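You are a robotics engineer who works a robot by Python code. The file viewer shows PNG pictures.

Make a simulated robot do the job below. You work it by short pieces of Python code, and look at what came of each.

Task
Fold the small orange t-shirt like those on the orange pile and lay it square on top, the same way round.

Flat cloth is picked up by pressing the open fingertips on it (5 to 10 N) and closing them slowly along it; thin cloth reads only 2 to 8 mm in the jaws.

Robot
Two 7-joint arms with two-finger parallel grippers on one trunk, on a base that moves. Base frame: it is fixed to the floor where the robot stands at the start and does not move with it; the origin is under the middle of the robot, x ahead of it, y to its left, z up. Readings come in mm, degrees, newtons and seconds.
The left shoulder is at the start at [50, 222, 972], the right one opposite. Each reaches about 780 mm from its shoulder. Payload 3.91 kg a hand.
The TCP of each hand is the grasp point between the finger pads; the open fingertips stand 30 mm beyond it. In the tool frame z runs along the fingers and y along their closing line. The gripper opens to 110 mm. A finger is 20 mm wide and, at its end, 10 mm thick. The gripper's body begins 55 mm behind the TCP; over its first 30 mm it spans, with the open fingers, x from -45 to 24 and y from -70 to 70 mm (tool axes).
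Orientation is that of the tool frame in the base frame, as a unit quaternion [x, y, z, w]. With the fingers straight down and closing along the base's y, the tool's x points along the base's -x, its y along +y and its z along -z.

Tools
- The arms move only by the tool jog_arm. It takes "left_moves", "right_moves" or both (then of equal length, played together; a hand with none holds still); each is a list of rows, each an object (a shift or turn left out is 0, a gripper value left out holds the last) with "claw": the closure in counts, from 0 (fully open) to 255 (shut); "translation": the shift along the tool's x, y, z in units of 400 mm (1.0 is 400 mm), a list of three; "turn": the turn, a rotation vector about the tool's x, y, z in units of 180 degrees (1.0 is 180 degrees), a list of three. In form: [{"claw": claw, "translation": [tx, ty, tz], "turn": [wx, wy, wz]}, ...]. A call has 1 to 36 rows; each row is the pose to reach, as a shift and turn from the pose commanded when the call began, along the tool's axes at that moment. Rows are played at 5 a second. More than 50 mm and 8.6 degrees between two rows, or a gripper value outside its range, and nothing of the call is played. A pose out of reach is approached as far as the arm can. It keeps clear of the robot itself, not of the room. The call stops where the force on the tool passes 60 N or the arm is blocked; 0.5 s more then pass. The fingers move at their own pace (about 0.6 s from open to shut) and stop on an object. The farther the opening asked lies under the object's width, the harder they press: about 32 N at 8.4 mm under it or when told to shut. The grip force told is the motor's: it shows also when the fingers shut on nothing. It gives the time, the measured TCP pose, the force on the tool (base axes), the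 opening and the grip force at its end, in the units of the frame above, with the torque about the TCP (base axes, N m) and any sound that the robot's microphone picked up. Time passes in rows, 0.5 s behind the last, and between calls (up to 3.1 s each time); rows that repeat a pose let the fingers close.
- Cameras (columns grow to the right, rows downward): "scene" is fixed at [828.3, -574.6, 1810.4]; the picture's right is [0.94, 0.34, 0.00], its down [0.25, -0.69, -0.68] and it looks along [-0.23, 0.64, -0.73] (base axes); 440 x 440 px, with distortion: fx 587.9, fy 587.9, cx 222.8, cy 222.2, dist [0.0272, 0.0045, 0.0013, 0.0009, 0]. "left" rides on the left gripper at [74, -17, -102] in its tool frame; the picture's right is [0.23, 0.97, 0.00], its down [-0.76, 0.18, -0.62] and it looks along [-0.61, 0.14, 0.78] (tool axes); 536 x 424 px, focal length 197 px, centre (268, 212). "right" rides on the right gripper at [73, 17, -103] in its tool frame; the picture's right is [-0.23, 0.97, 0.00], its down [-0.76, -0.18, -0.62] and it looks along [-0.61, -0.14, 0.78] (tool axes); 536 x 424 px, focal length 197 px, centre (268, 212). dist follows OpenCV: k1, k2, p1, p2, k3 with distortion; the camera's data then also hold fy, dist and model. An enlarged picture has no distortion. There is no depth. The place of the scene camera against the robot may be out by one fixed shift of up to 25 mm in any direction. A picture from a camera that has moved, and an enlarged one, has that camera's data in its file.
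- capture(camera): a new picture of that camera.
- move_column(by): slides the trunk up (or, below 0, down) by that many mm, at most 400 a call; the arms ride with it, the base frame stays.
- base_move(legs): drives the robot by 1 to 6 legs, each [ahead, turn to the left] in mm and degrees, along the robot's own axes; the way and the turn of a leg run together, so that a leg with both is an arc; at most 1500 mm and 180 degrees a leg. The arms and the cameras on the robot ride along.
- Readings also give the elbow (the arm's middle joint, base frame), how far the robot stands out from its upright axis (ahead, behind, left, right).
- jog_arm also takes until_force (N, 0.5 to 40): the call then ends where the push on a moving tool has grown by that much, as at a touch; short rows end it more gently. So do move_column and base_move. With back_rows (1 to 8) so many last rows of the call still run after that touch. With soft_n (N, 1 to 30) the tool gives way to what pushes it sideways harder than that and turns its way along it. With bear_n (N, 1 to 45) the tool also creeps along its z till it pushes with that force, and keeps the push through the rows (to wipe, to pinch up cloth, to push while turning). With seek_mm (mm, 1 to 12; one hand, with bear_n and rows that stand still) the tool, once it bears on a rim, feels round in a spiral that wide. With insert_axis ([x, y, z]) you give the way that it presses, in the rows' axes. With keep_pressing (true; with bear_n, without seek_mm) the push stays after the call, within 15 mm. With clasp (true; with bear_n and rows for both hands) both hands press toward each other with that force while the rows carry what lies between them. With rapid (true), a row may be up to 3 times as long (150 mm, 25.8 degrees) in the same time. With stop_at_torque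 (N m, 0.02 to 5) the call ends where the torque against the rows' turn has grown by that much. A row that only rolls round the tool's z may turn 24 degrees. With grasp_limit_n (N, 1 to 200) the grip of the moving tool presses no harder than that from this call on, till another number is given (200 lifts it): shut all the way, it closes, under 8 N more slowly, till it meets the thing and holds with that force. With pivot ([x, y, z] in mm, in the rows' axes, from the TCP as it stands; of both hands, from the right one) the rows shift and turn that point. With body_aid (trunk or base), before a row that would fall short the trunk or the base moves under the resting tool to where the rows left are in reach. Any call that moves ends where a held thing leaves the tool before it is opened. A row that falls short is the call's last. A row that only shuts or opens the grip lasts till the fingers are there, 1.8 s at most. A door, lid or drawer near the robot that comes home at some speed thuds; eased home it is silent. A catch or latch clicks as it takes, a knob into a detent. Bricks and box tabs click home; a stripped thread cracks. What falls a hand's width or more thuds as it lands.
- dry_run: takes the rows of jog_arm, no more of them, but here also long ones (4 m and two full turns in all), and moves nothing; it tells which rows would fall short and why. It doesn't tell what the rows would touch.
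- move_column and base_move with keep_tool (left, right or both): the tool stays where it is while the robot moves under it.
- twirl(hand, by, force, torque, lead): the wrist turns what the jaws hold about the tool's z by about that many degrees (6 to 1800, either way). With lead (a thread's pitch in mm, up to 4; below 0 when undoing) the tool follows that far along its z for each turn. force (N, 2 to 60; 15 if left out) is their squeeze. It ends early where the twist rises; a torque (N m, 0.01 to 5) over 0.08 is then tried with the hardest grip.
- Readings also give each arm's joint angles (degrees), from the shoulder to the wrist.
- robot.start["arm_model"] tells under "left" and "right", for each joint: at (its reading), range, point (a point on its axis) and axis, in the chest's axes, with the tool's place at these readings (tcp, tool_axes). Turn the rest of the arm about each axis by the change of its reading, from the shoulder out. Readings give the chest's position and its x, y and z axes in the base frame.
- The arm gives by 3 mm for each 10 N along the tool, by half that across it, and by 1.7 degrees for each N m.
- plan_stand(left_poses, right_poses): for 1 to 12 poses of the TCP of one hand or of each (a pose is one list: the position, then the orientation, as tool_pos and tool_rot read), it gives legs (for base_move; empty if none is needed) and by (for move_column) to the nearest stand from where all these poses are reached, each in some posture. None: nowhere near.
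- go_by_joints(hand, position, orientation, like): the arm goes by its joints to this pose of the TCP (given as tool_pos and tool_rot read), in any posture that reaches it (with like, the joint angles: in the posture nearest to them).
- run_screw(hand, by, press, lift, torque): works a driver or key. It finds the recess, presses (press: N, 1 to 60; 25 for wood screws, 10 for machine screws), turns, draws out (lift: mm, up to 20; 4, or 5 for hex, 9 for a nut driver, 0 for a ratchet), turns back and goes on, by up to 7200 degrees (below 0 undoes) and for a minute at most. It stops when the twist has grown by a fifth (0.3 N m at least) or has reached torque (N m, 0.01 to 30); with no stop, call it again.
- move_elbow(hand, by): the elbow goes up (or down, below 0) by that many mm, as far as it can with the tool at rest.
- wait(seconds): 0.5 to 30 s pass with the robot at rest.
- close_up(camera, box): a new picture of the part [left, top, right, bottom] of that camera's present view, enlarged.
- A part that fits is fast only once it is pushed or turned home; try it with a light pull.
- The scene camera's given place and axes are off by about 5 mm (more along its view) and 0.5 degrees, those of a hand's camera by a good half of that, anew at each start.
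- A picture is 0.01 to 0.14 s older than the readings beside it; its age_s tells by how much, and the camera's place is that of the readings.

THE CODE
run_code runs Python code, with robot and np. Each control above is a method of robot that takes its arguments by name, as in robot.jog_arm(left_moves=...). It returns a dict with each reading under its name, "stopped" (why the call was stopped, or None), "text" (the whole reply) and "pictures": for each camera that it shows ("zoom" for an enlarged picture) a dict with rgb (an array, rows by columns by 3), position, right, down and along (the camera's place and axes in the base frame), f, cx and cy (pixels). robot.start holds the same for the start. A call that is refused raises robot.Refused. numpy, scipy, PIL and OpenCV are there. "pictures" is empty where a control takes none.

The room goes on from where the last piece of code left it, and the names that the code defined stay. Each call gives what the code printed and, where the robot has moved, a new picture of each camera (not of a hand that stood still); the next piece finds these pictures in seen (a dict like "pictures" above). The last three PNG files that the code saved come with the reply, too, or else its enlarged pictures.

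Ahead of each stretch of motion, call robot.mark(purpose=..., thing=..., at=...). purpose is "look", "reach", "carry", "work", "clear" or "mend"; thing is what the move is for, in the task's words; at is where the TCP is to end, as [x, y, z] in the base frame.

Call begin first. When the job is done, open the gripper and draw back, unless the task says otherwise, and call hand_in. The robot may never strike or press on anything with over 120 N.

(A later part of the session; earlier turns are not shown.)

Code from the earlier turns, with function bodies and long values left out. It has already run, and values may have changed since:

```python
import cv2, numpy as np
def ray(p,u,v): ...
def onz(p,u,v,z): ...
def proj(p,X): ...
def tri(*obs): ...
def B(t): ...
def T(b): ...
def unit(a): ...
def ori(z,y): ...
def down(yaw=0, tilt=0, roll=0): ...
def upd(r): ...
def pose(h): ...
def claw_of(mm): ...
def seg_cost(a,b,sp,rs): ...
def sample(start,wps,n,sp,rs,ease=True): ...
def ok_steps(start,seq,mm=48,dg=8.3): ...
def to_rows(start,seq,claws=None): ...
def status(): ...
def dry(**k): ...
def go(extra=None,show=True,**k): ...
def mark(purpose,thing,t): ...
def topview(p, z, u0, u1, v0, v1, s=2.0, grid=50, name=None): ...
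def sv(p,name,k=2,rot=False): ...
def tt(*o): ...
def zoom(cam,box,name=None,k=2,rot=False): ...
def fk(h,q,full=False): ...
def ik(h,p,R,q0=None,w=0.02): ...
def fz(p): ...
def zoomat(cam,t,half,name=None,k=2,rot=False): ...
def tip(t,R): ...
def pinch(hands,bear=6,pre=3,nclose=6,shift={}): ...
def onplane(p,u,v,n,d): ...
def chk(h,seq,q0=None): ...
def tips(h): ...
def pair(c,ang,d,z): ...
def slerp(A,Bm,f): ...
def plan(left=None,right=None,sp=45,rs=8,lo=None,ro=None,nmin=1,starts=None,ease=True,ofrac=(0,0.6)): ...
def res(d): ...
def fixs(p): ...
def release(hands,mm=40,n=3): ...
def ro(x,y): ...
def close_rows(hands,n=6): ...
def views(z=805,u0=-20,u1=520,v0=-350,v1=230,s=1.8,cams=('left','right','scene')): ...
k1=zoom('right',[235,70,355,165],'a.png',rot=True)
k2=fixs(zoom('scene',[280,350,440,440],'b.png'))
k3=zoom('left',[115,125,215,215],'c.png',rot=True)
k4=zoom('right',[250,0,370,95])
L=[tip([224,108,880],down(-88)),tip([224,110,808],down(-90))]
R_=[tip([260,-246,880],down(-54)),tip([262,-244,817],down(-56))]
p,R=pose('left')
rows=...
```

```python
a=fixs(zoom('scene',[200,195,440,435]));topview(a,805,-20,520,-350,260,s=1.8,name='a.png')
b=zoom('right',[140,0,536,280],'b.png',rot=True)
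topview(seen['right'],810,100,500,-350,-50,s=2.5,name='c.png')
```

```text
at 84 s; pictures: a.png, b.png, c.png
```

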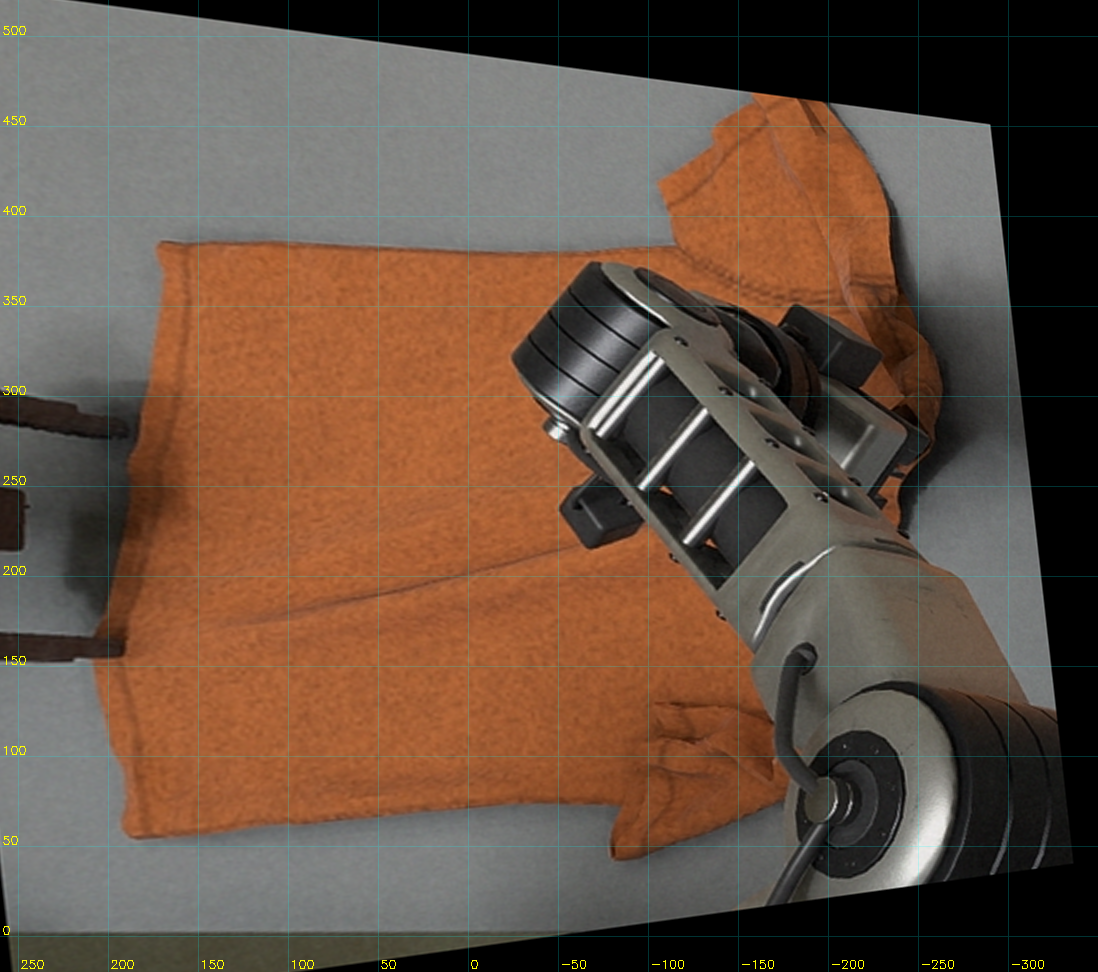

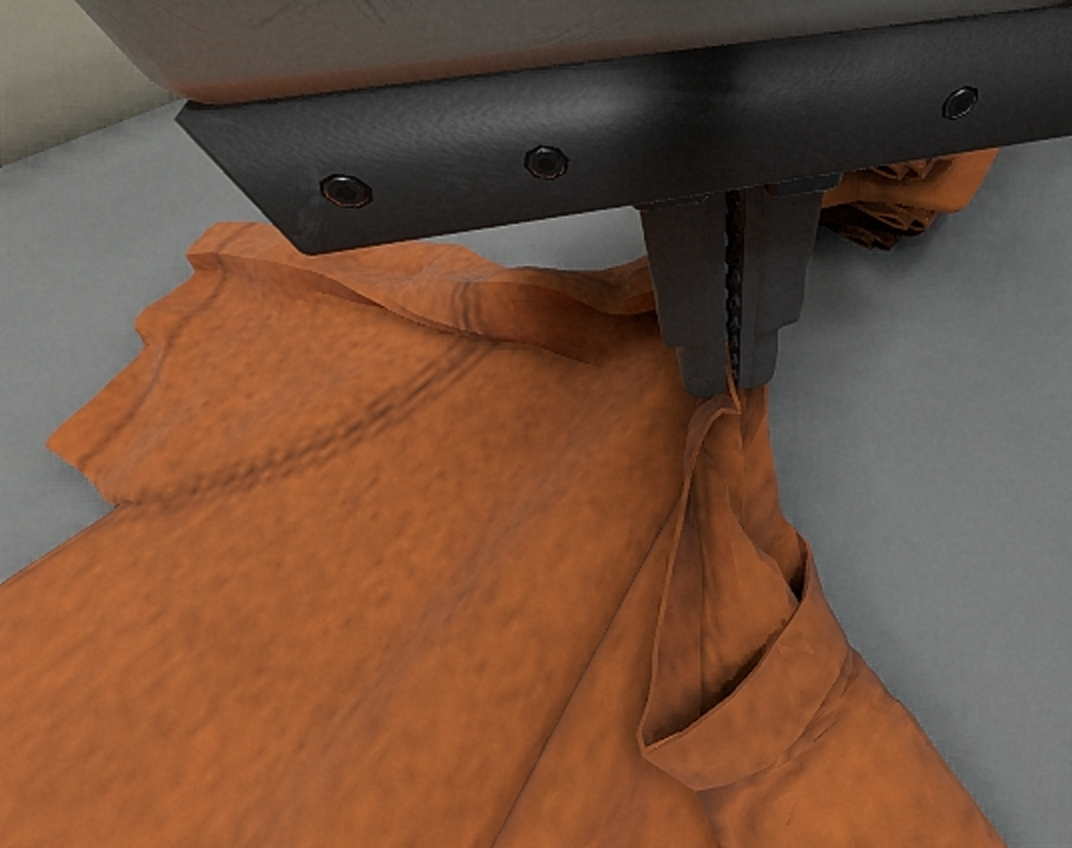

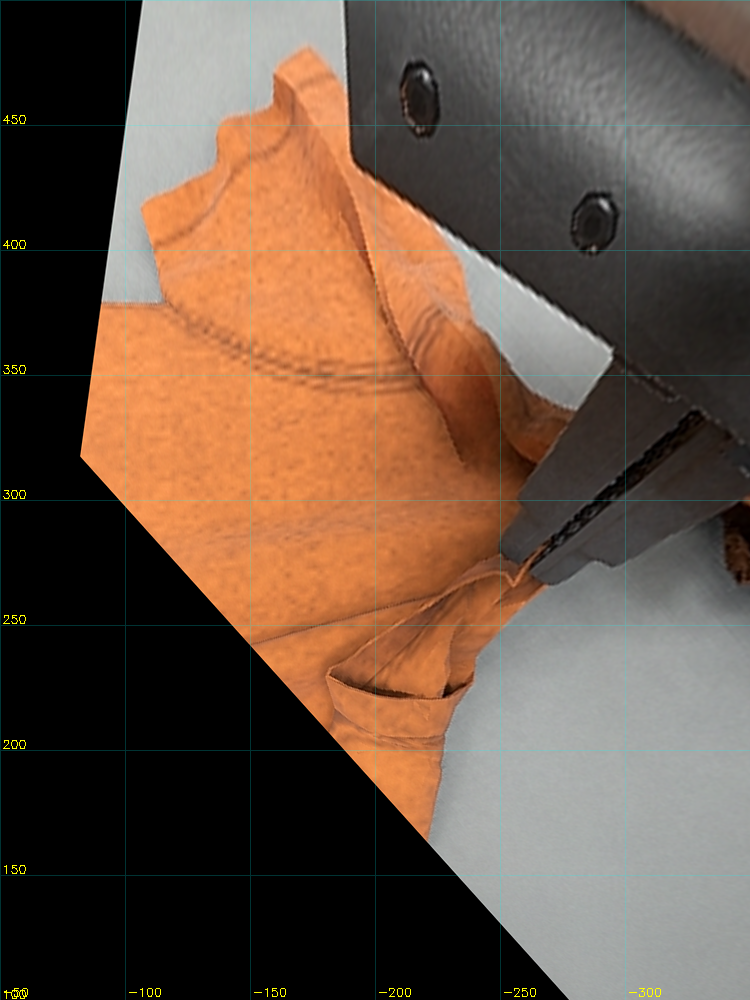

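```python
mark('work','collar of the small orange t-shirt',[278,-272,842])
Lq=[tip([224,200,880],down(-90))]
r=go(left=Lq,right=[tip([279,-272,811],down(-15,0,8))],sp=20,rs=7,show=False)
release(['right'],26)
L=[tip([180,110,930],down(-70)),tip([150,30,960],down(-60)),tip([120,-20,970],down(-55))]
R_=[tip([280,-290,812],down(-15,0,8)),tip([275,-292,870],down(-15,0,4)),tip([240,-240,960],down(-15))]
mark('reach','collar of the small orange t-shirt',R_[-1][0])
r=go(left=L,right=R_,lo=40,sp=40)
V=views(u0=0,u1=500,v0=-340,v1=230)
```

```text
t 93.6 stopped None base [-182.5  -33.4] 13.0 chest z 1123.0
left [120.1 -19.8 999.5] z [0.0, 0.0, -1.0] y [0.82, 0.57, 0.0] open 40.0 grip 0.1 F [1.0, 2.9, -0.5] 
   q [102.5, 18.6, -87.8, 118.3, 103.3, -90.1, 45.0] elbow [ 151.3  266.  1186. ]
right [ 240.4 -239.3  989.9] z [-0.0, -0.0, -1.0] y [0.26, 0.97, -0.0] open 26.0 grip 0.1 F [-1.4, -1.0, -1.5] 
   q [119.4, 47.2, -116.4, 107.9, -72.4, 80.7, -110.4] elbow [  59.4 -459.6 1221. ]
at 94 s; pictures: scene, right, left, a.png, b.png, c.png
```

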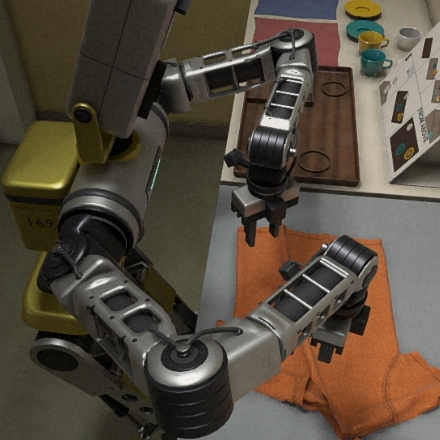

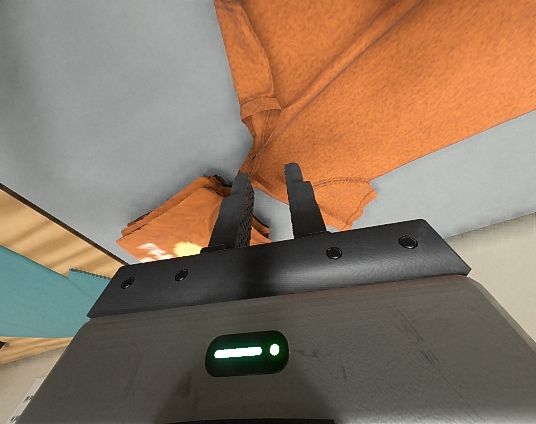

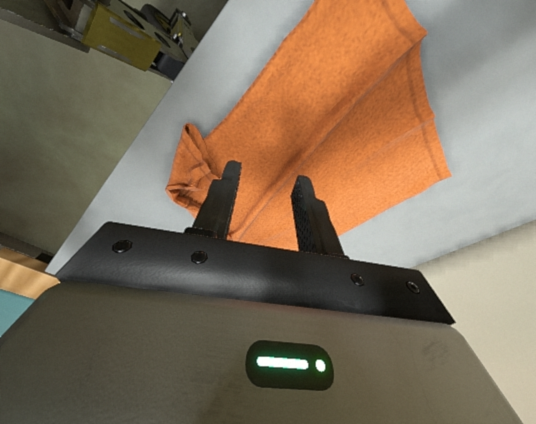

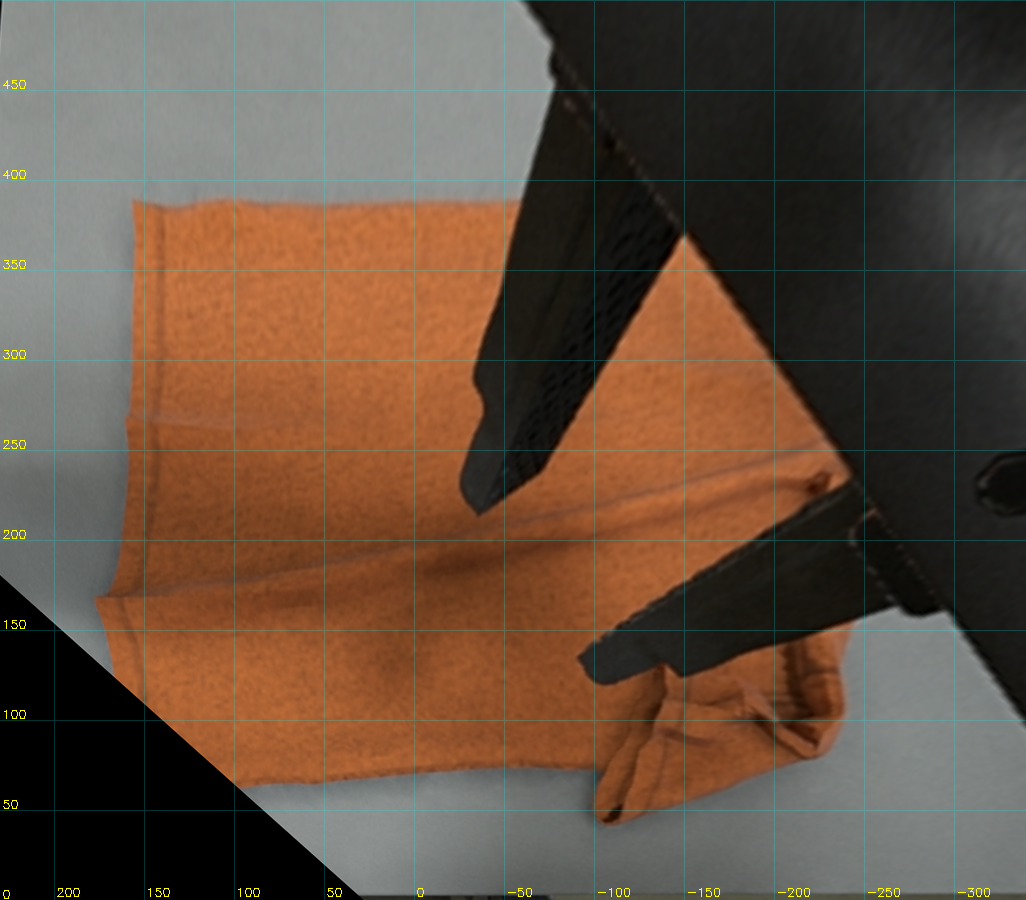

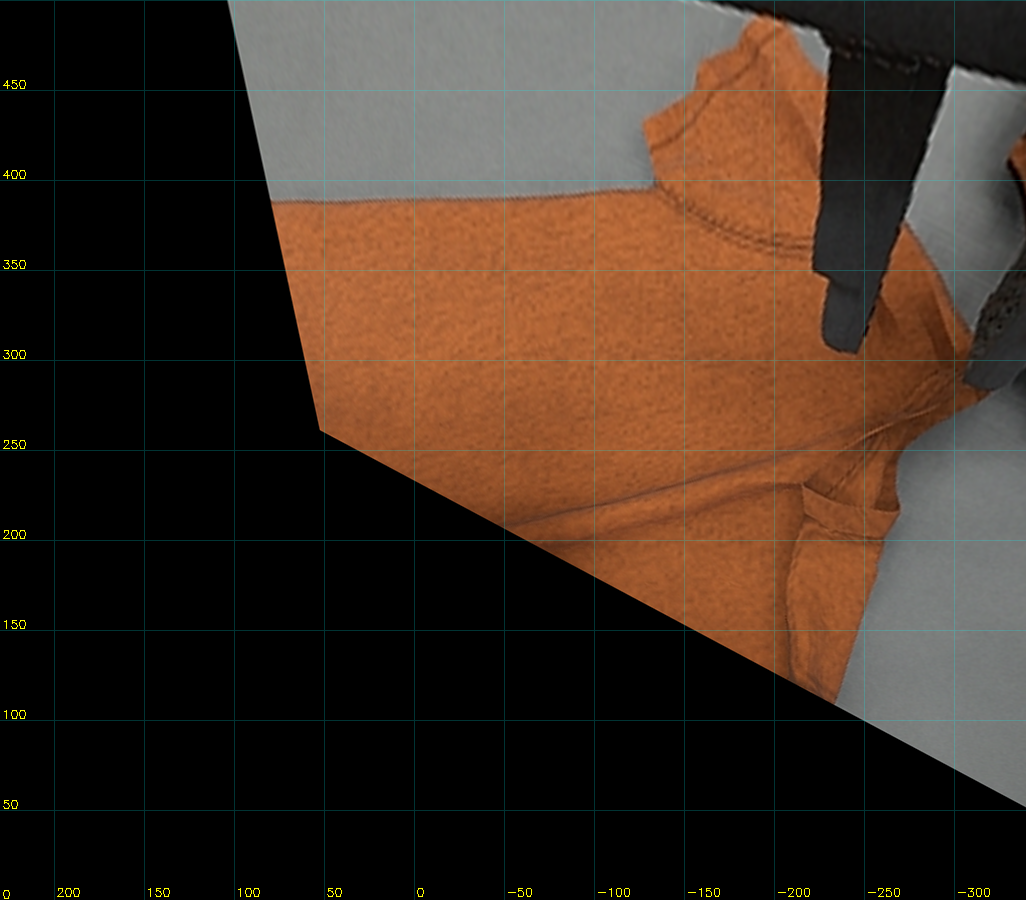

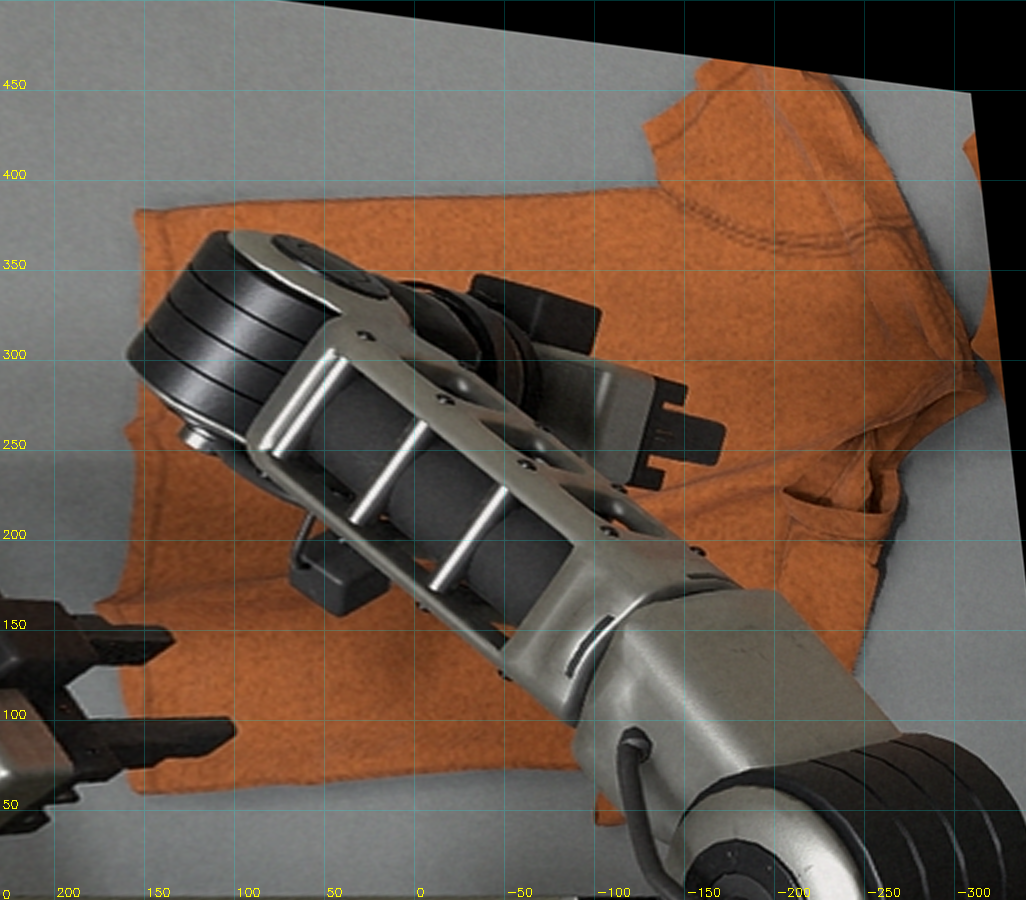

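```python
k1=zoom('right',[205,70,325,165],'a.png',rot=True)
k2=fixs(zoom('scene',[280,360,360,440],'b.png'))
k3=zoom('left',[140,115,260,215],'c.png',rot=True)
```

```text
at 94 s; pictures: a.png, b.png, c.png
```

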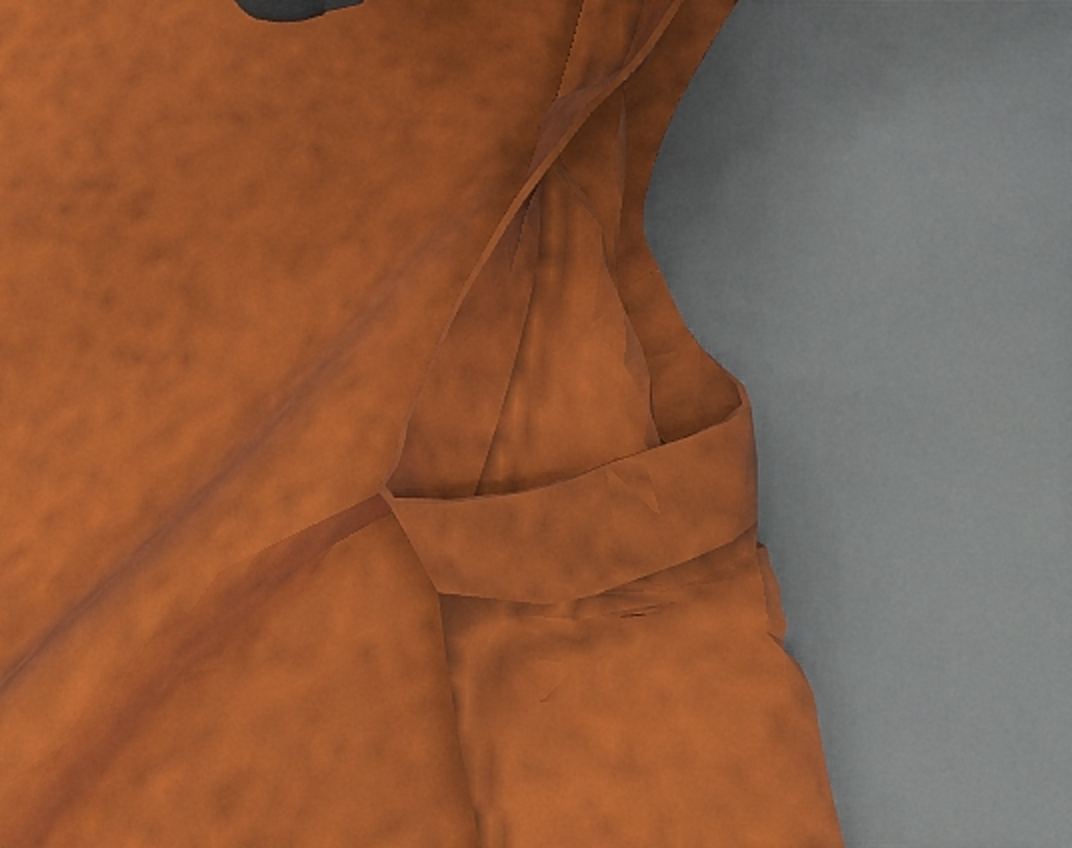

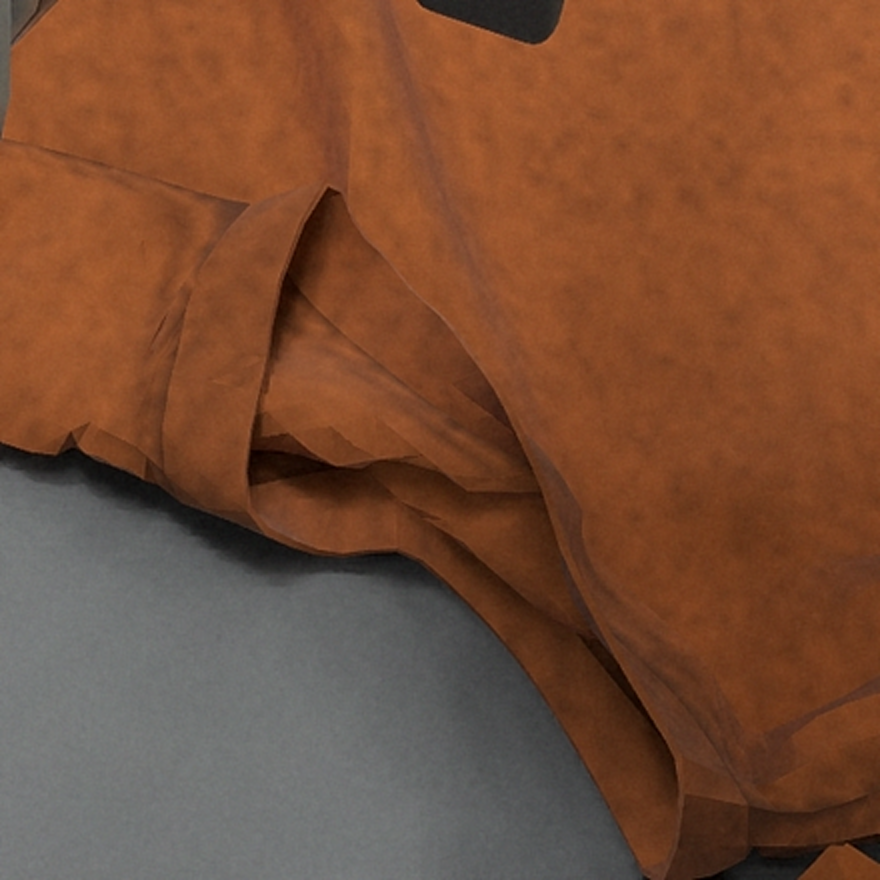

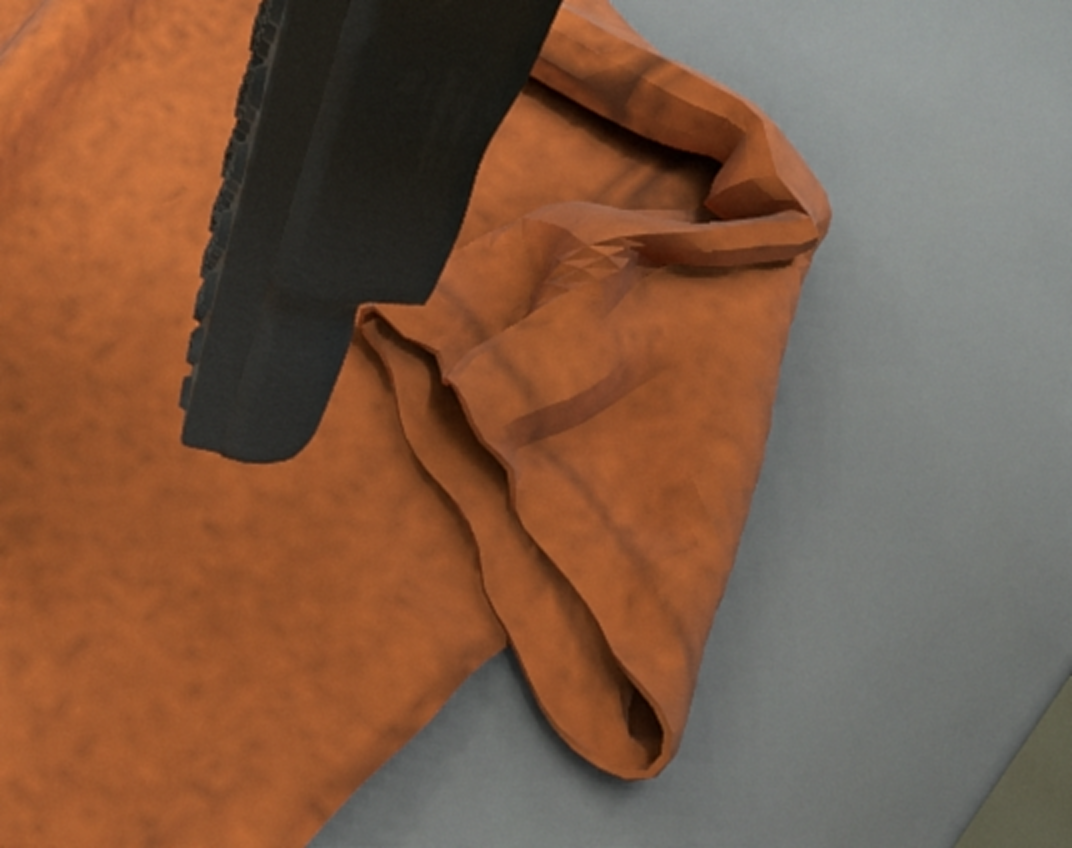

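```python
print('near tip',tt((k1,*ro(384,488)),(k2,331/2,188/2)))
print('band base',tt((k1,*ro(440,595)),(k2,250/2,205/2)))
print('band top',tt((k1,*ro(625,482)),(k2,240/2,375/2)))
print('band fold',tt((k1,*ro(745,395)),(k2,250/2,512/2)))
for z in (808,812,818): print(z,'sleeve corner',T(onz(k3,*ro(362,308),z)),'crease',T(onz(k3,*ro(448,380),z)),'mid',T(onz(k3,*ro(515,480),z)),'low',T(onz(k3,*ro(650,775),z)))
topview(k3,812,20,200,-260,-80,s=4,grid=20,name='a.png')
```

```text
near tip (array([ 227.5, -214.9,  823.6]), [1.2, 1.2])
band base (array([ 214.1, -216. ,  816.9]), [0.4, 0.4])
band top (array([ 213.8, -245.9,  815.5]), [1.0, 1.0])
band fold (array([ 216.1, -268.1,  812.6]), [1.0, 1.0])
808 sleeve corner [ 131.3 -136.1  808. ] crease [ 110.2 -136.2  808. ] mid [  89.4 -129.3  808. ] low [  43.4 -103.8  808. ]
812 sleeve corner [ 130.4 -133.8  812. ] crease [ 109.6 -134.   812. ] mid [  89.  -127.1  812. ] low [  43.6 -102.   812. ]
818 sleeve corner [ 129.  -130.4  818. ] crease [ 108.7 -130.6  818. ] mid [  88.5 -123.8  818. ] low [ 44.  -99.3 818. ]
at 94 s; pictures: a.png
```

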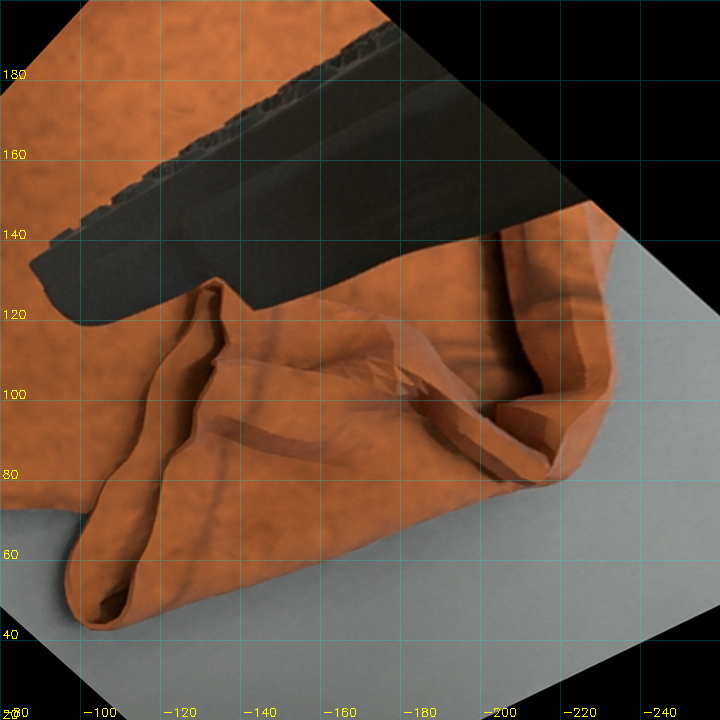

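```python
R_=[tip([212,-222,870],down(-3)),tip([211,-221,808.5],down(0))]
mark('reach','collar of the small orange t-shirt',R_[-1][0])
r=go(right=R_,ro=36,sp=35,show=False)
r=close_rows(['right'],4)
m2=zoomat('right',[211,-221,815],110,'a.png',rot=True)
```

```text
t 97.0 stopped None base [-182.5  -33.4] 13.0 chest z 1123.8
left [120.4 -19.6 999.4] z [0.0, 0.0, -1.0] y [0.82, 0.57, 0.0] open 40.0 grip 0.0 F [-0.2, 3.0, -0.7] 
   q [102.4, 18.6, -87.9, 118.3, 103.2, -90.0, 45.0] elbow [ 151.3  266.  1186. ]
right [ 210.9 -221.2  838.5] z [-0.0, 0.0, -1.0] y [-0.0, 1.0, 0.0] open 2.6 grip 20.2 F [0.4, 0.8, 0.8] 
   q [102.2, 43.9, -124.4, 112.9, -91.7, 62.9, -113.4] elbow [  91.1 -447.6 1160. ]
at 97 s; pictures: scene, right, a.png
```

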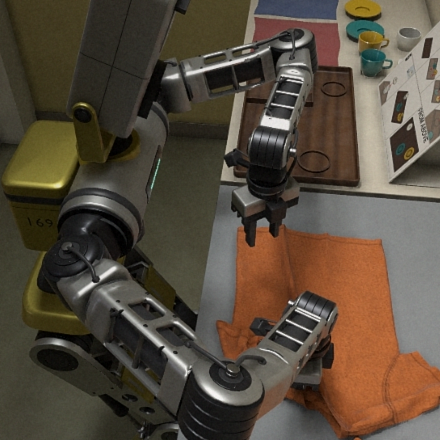

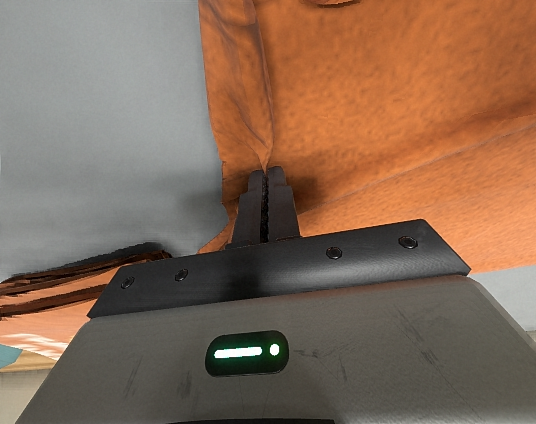

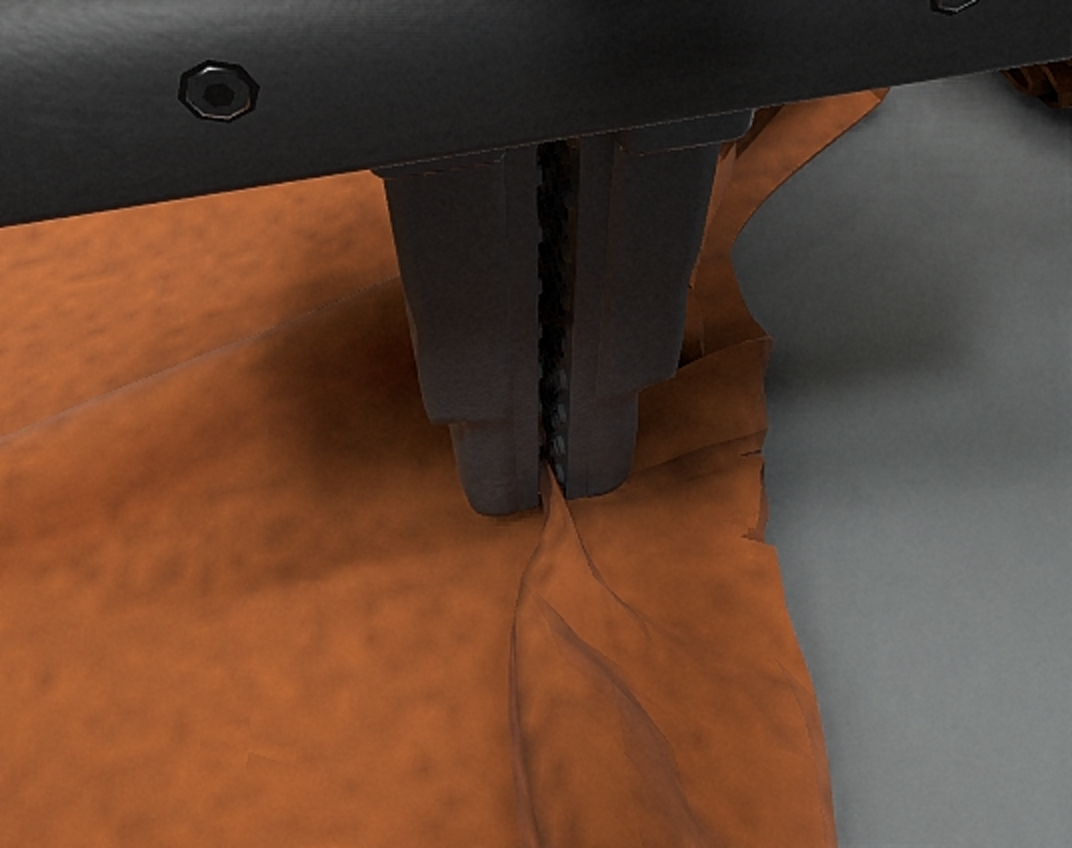

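```python
R_=[tip([203,-235,838],down(0,0,6)),tip([185,-268,838],down(3,0,16)),tip([170,-292,812],down(5,0,25))]
L=[tip([120,-50,945],down(-66)),tip([121,-100,895],down(-79)),tip([122,-144,850],down(-90))]
dry(left=L,right=R_,sp=30)
mark('work','collar of the small orange t-shirt',R_[-1][0])
r=go(left=L,right=R_,sp=30)
m1=zoomat('left',[110,-160,810],170,'a.png',rot=True)
topview(m1,812,20,220,-300,-80,s=4,grid=20,name='b.png')
```

```text
8 rows; every row is in reach
t 99.1 stopped None base [-182.5  -33.3] 13.0 chest z 1123.5
left [ 122.5 -144.9  880. ] z [-0.0, -0.0, -1.0] y [1.0, -0.0, -0.0] open 40.0 grip 0.0 F [-0.4, 3.8, 0.3] 
   q [89.0, -6.4, -99.2, 95.4, 88.1, -80.9, 12.1] elbow [ 162.7  137.7 1115. ]
right [ 170.8 -304.8  838.9] z [-0.03, 0.42, -0.91] y [-0.08, 0.91, 0.42] open 2.5 grip 19.4 F [-0.3, 0.8, 1.1] 
   q [98.1, 75.1, -122.0, 113.7, -73.4, 55.1, -157.5] elbow [ -38.4 -536.9 1126. ]
at 99 s; pictures: scene, right, left, a.png, b.png
```

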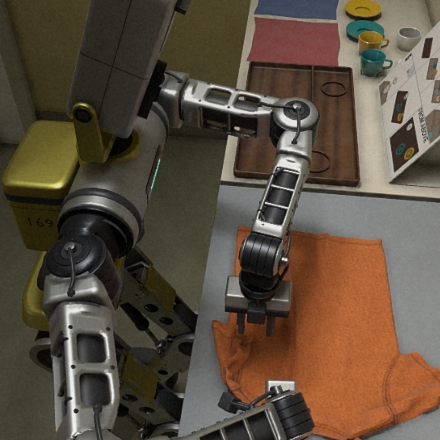

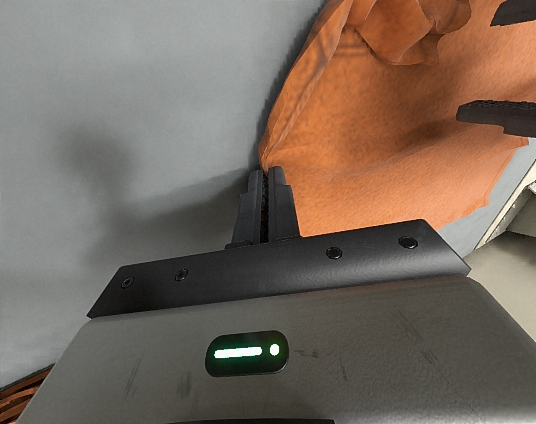

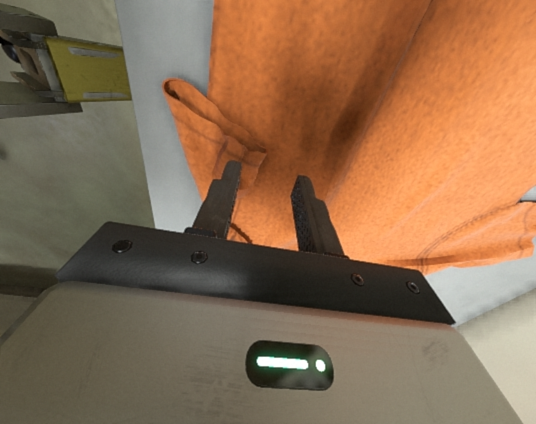

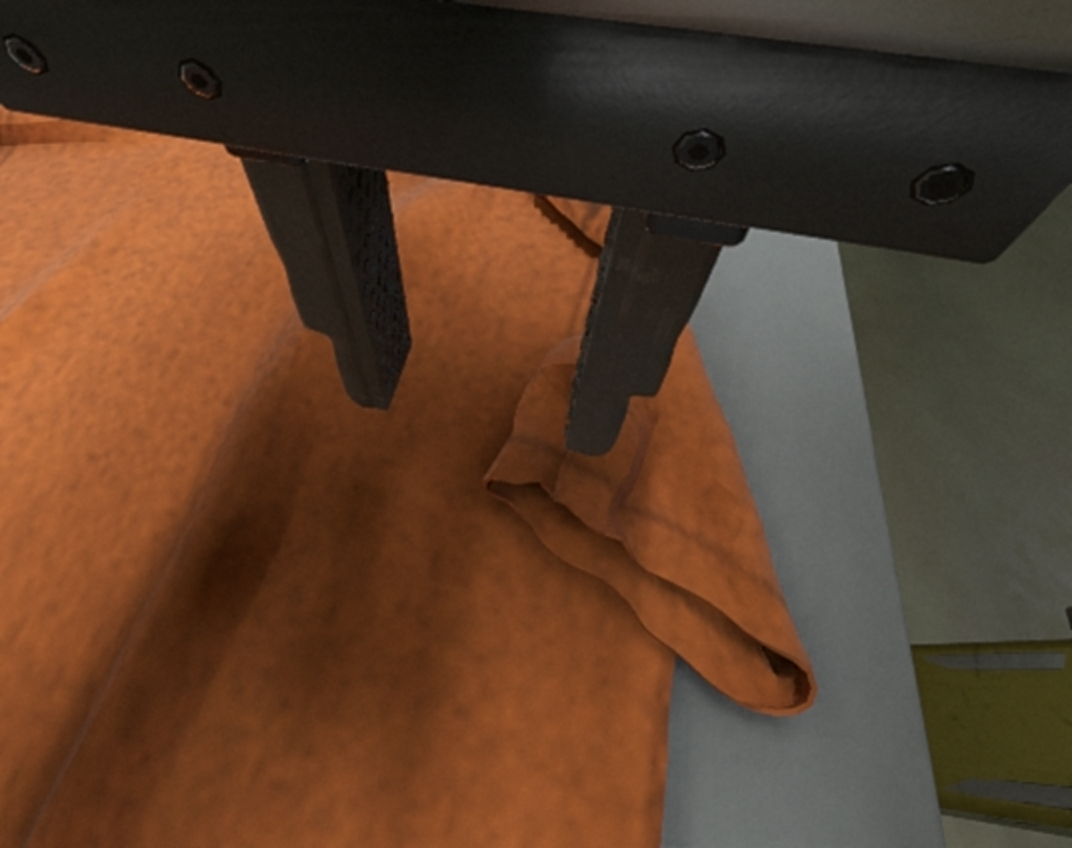

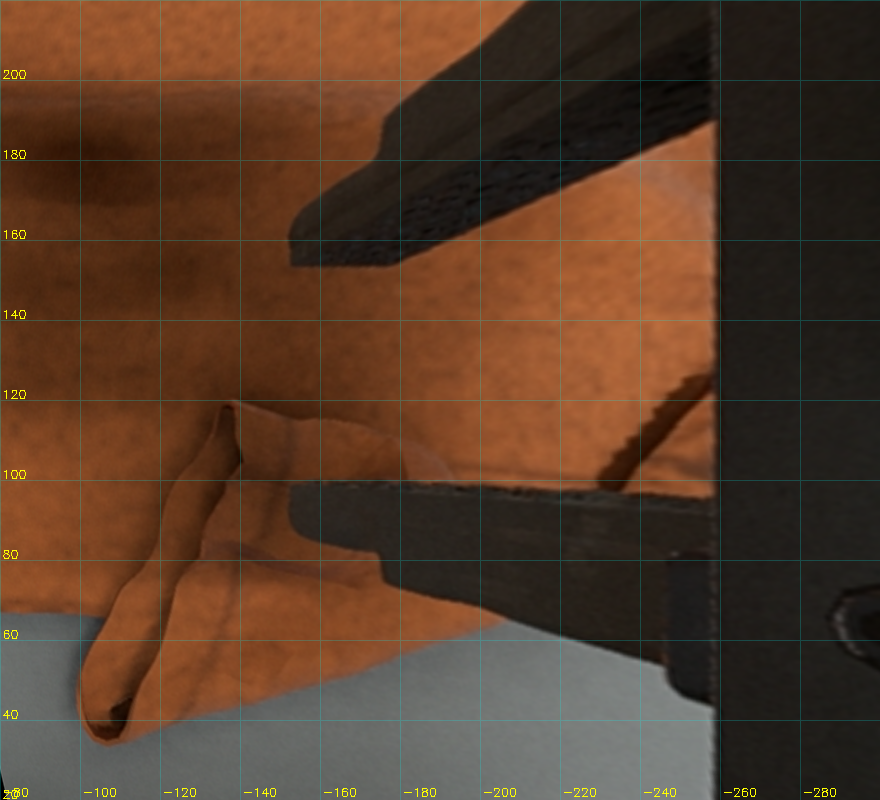

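```python
L=[tip([109,-148,806.3],down(-90))]
L1=[tip([95,-153,850],down(-85)),tip([45,-172,875],down(-68,0,-8)),tip([-5,-187,845],down(-52,0,-16)),tip([-26,-192,813],down(-45,0,-20))]
print(L1[-1][1][:,2])
dry(left=L+L1,sp=30)
mark('reach','near sleeve of the small orange t-shirt',L[-1][0])
r=go(left=L,sp=20,show=False)
r=close_rows(['left'],4)
m1=zoomat('left',[110,-148,810],110,'a.png',rot=True)
```

```text
[-0.2 -0.2 -0.9]
12 rows; every row is in reach
t 111.3 stopped None base [-182.5  -33.4] 13.0 chest z 1123.9
left [ 108.5 -147.8  836.3] z [-0.0, -0.0, -1.0] y [1.0, 0.01, -0.0] open 3.7 grip 9.7 F [1.3, 3.6, 1.2] 
   q [85.3, -8.3, -104.5, 94.8, 84.1, -76.5, 15.0] elbow [ 159.4  128.3 1095. ]
right [ 170.9 -304.7  839.2] z [-0.03, 0.41, -0.91] y [-0.08, 0.91, 0.42] open 2.5 grip 20.5 F [0.3, 0.9, 1.1] 
   q [98.2, 75.0, -122.1, 113.7, -73.5, 55.1, -157.4] elbow [ -38.4 -536.9 1127. ]
at 111 s; pictures: scene, left, a.png
```

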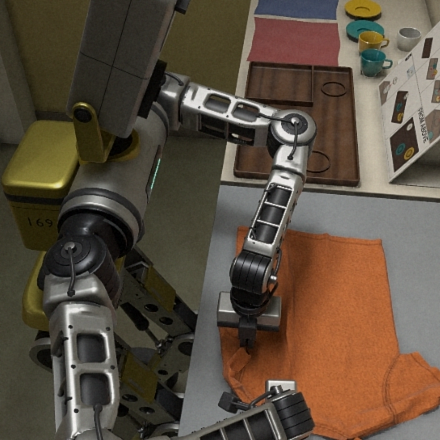

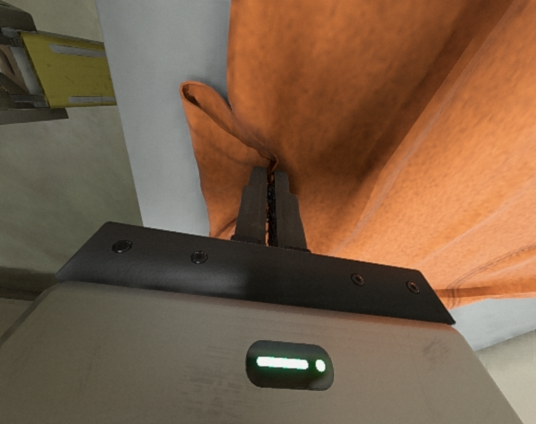

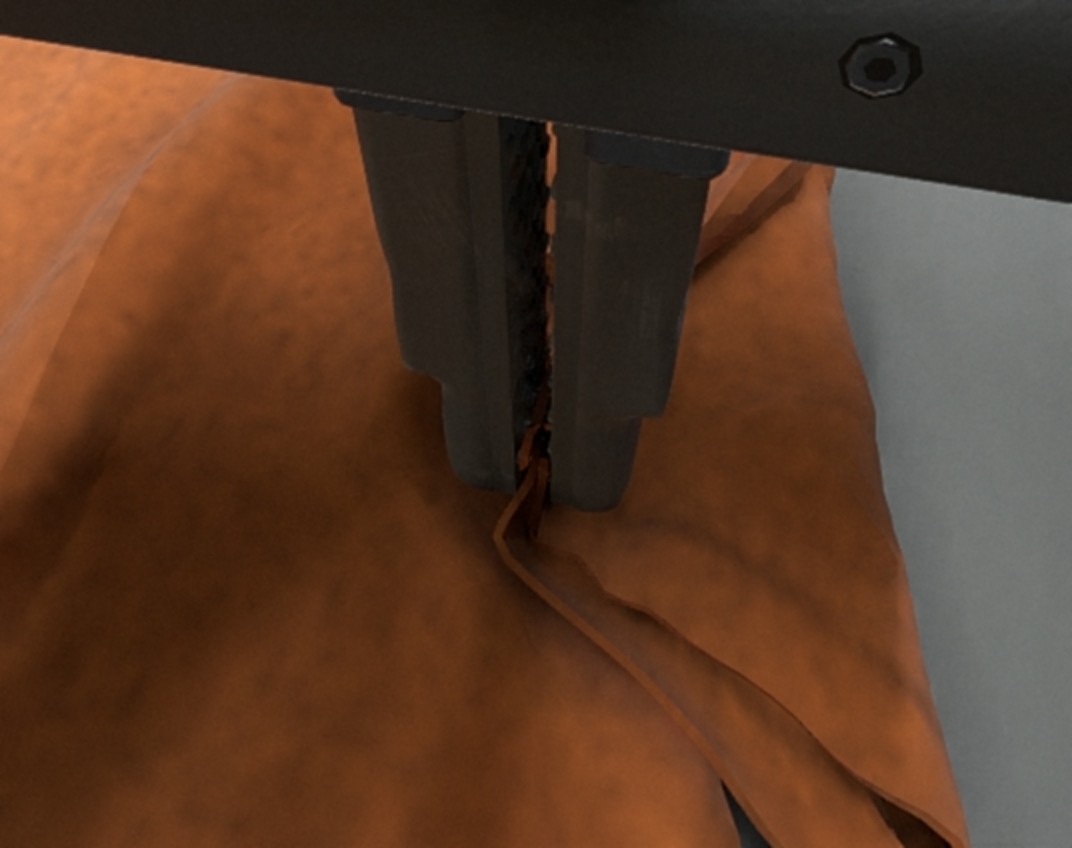

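```python
mark('work','near sleeve of the small orange t-shirt',L1[-1][0])
r=go(left=L1,sp=28)
V=views(u0=-60,u1=500,v0=-340,v1=230,s=1.7)
```

```text
t 113.5 stopped None base [-182.5  -33.4] 13.0 chest z 1123.0
left [ -18.8 -184.7  841.2] z [-0.24, -0.24, -0.94] y [0.67, 0.67, -0.34] open 3.7 grip 9.6 F [1.5, 3.4, 1.5] 
   q [76.8, -10.1, -102.3, 107.1, 80.3, -65.6, 73.0] elbow [ 150.   119.3 1053. ]
right [ 170.8 -304.8  839.1] z [-0.04, 0.41, -0.91] y [-0.07, 0.91, 0.42] open 2.5 grip 20.5 F [-0.4, 0.8, 1.1] 
   q [98.3, 75.1, -122.0, 113.7, -73.4, 55.3, -157.3] elbow [ -38.4 -536.9 1126. ]
at 114 s; pictures: scene, left, a.png, b.png, c.png
```

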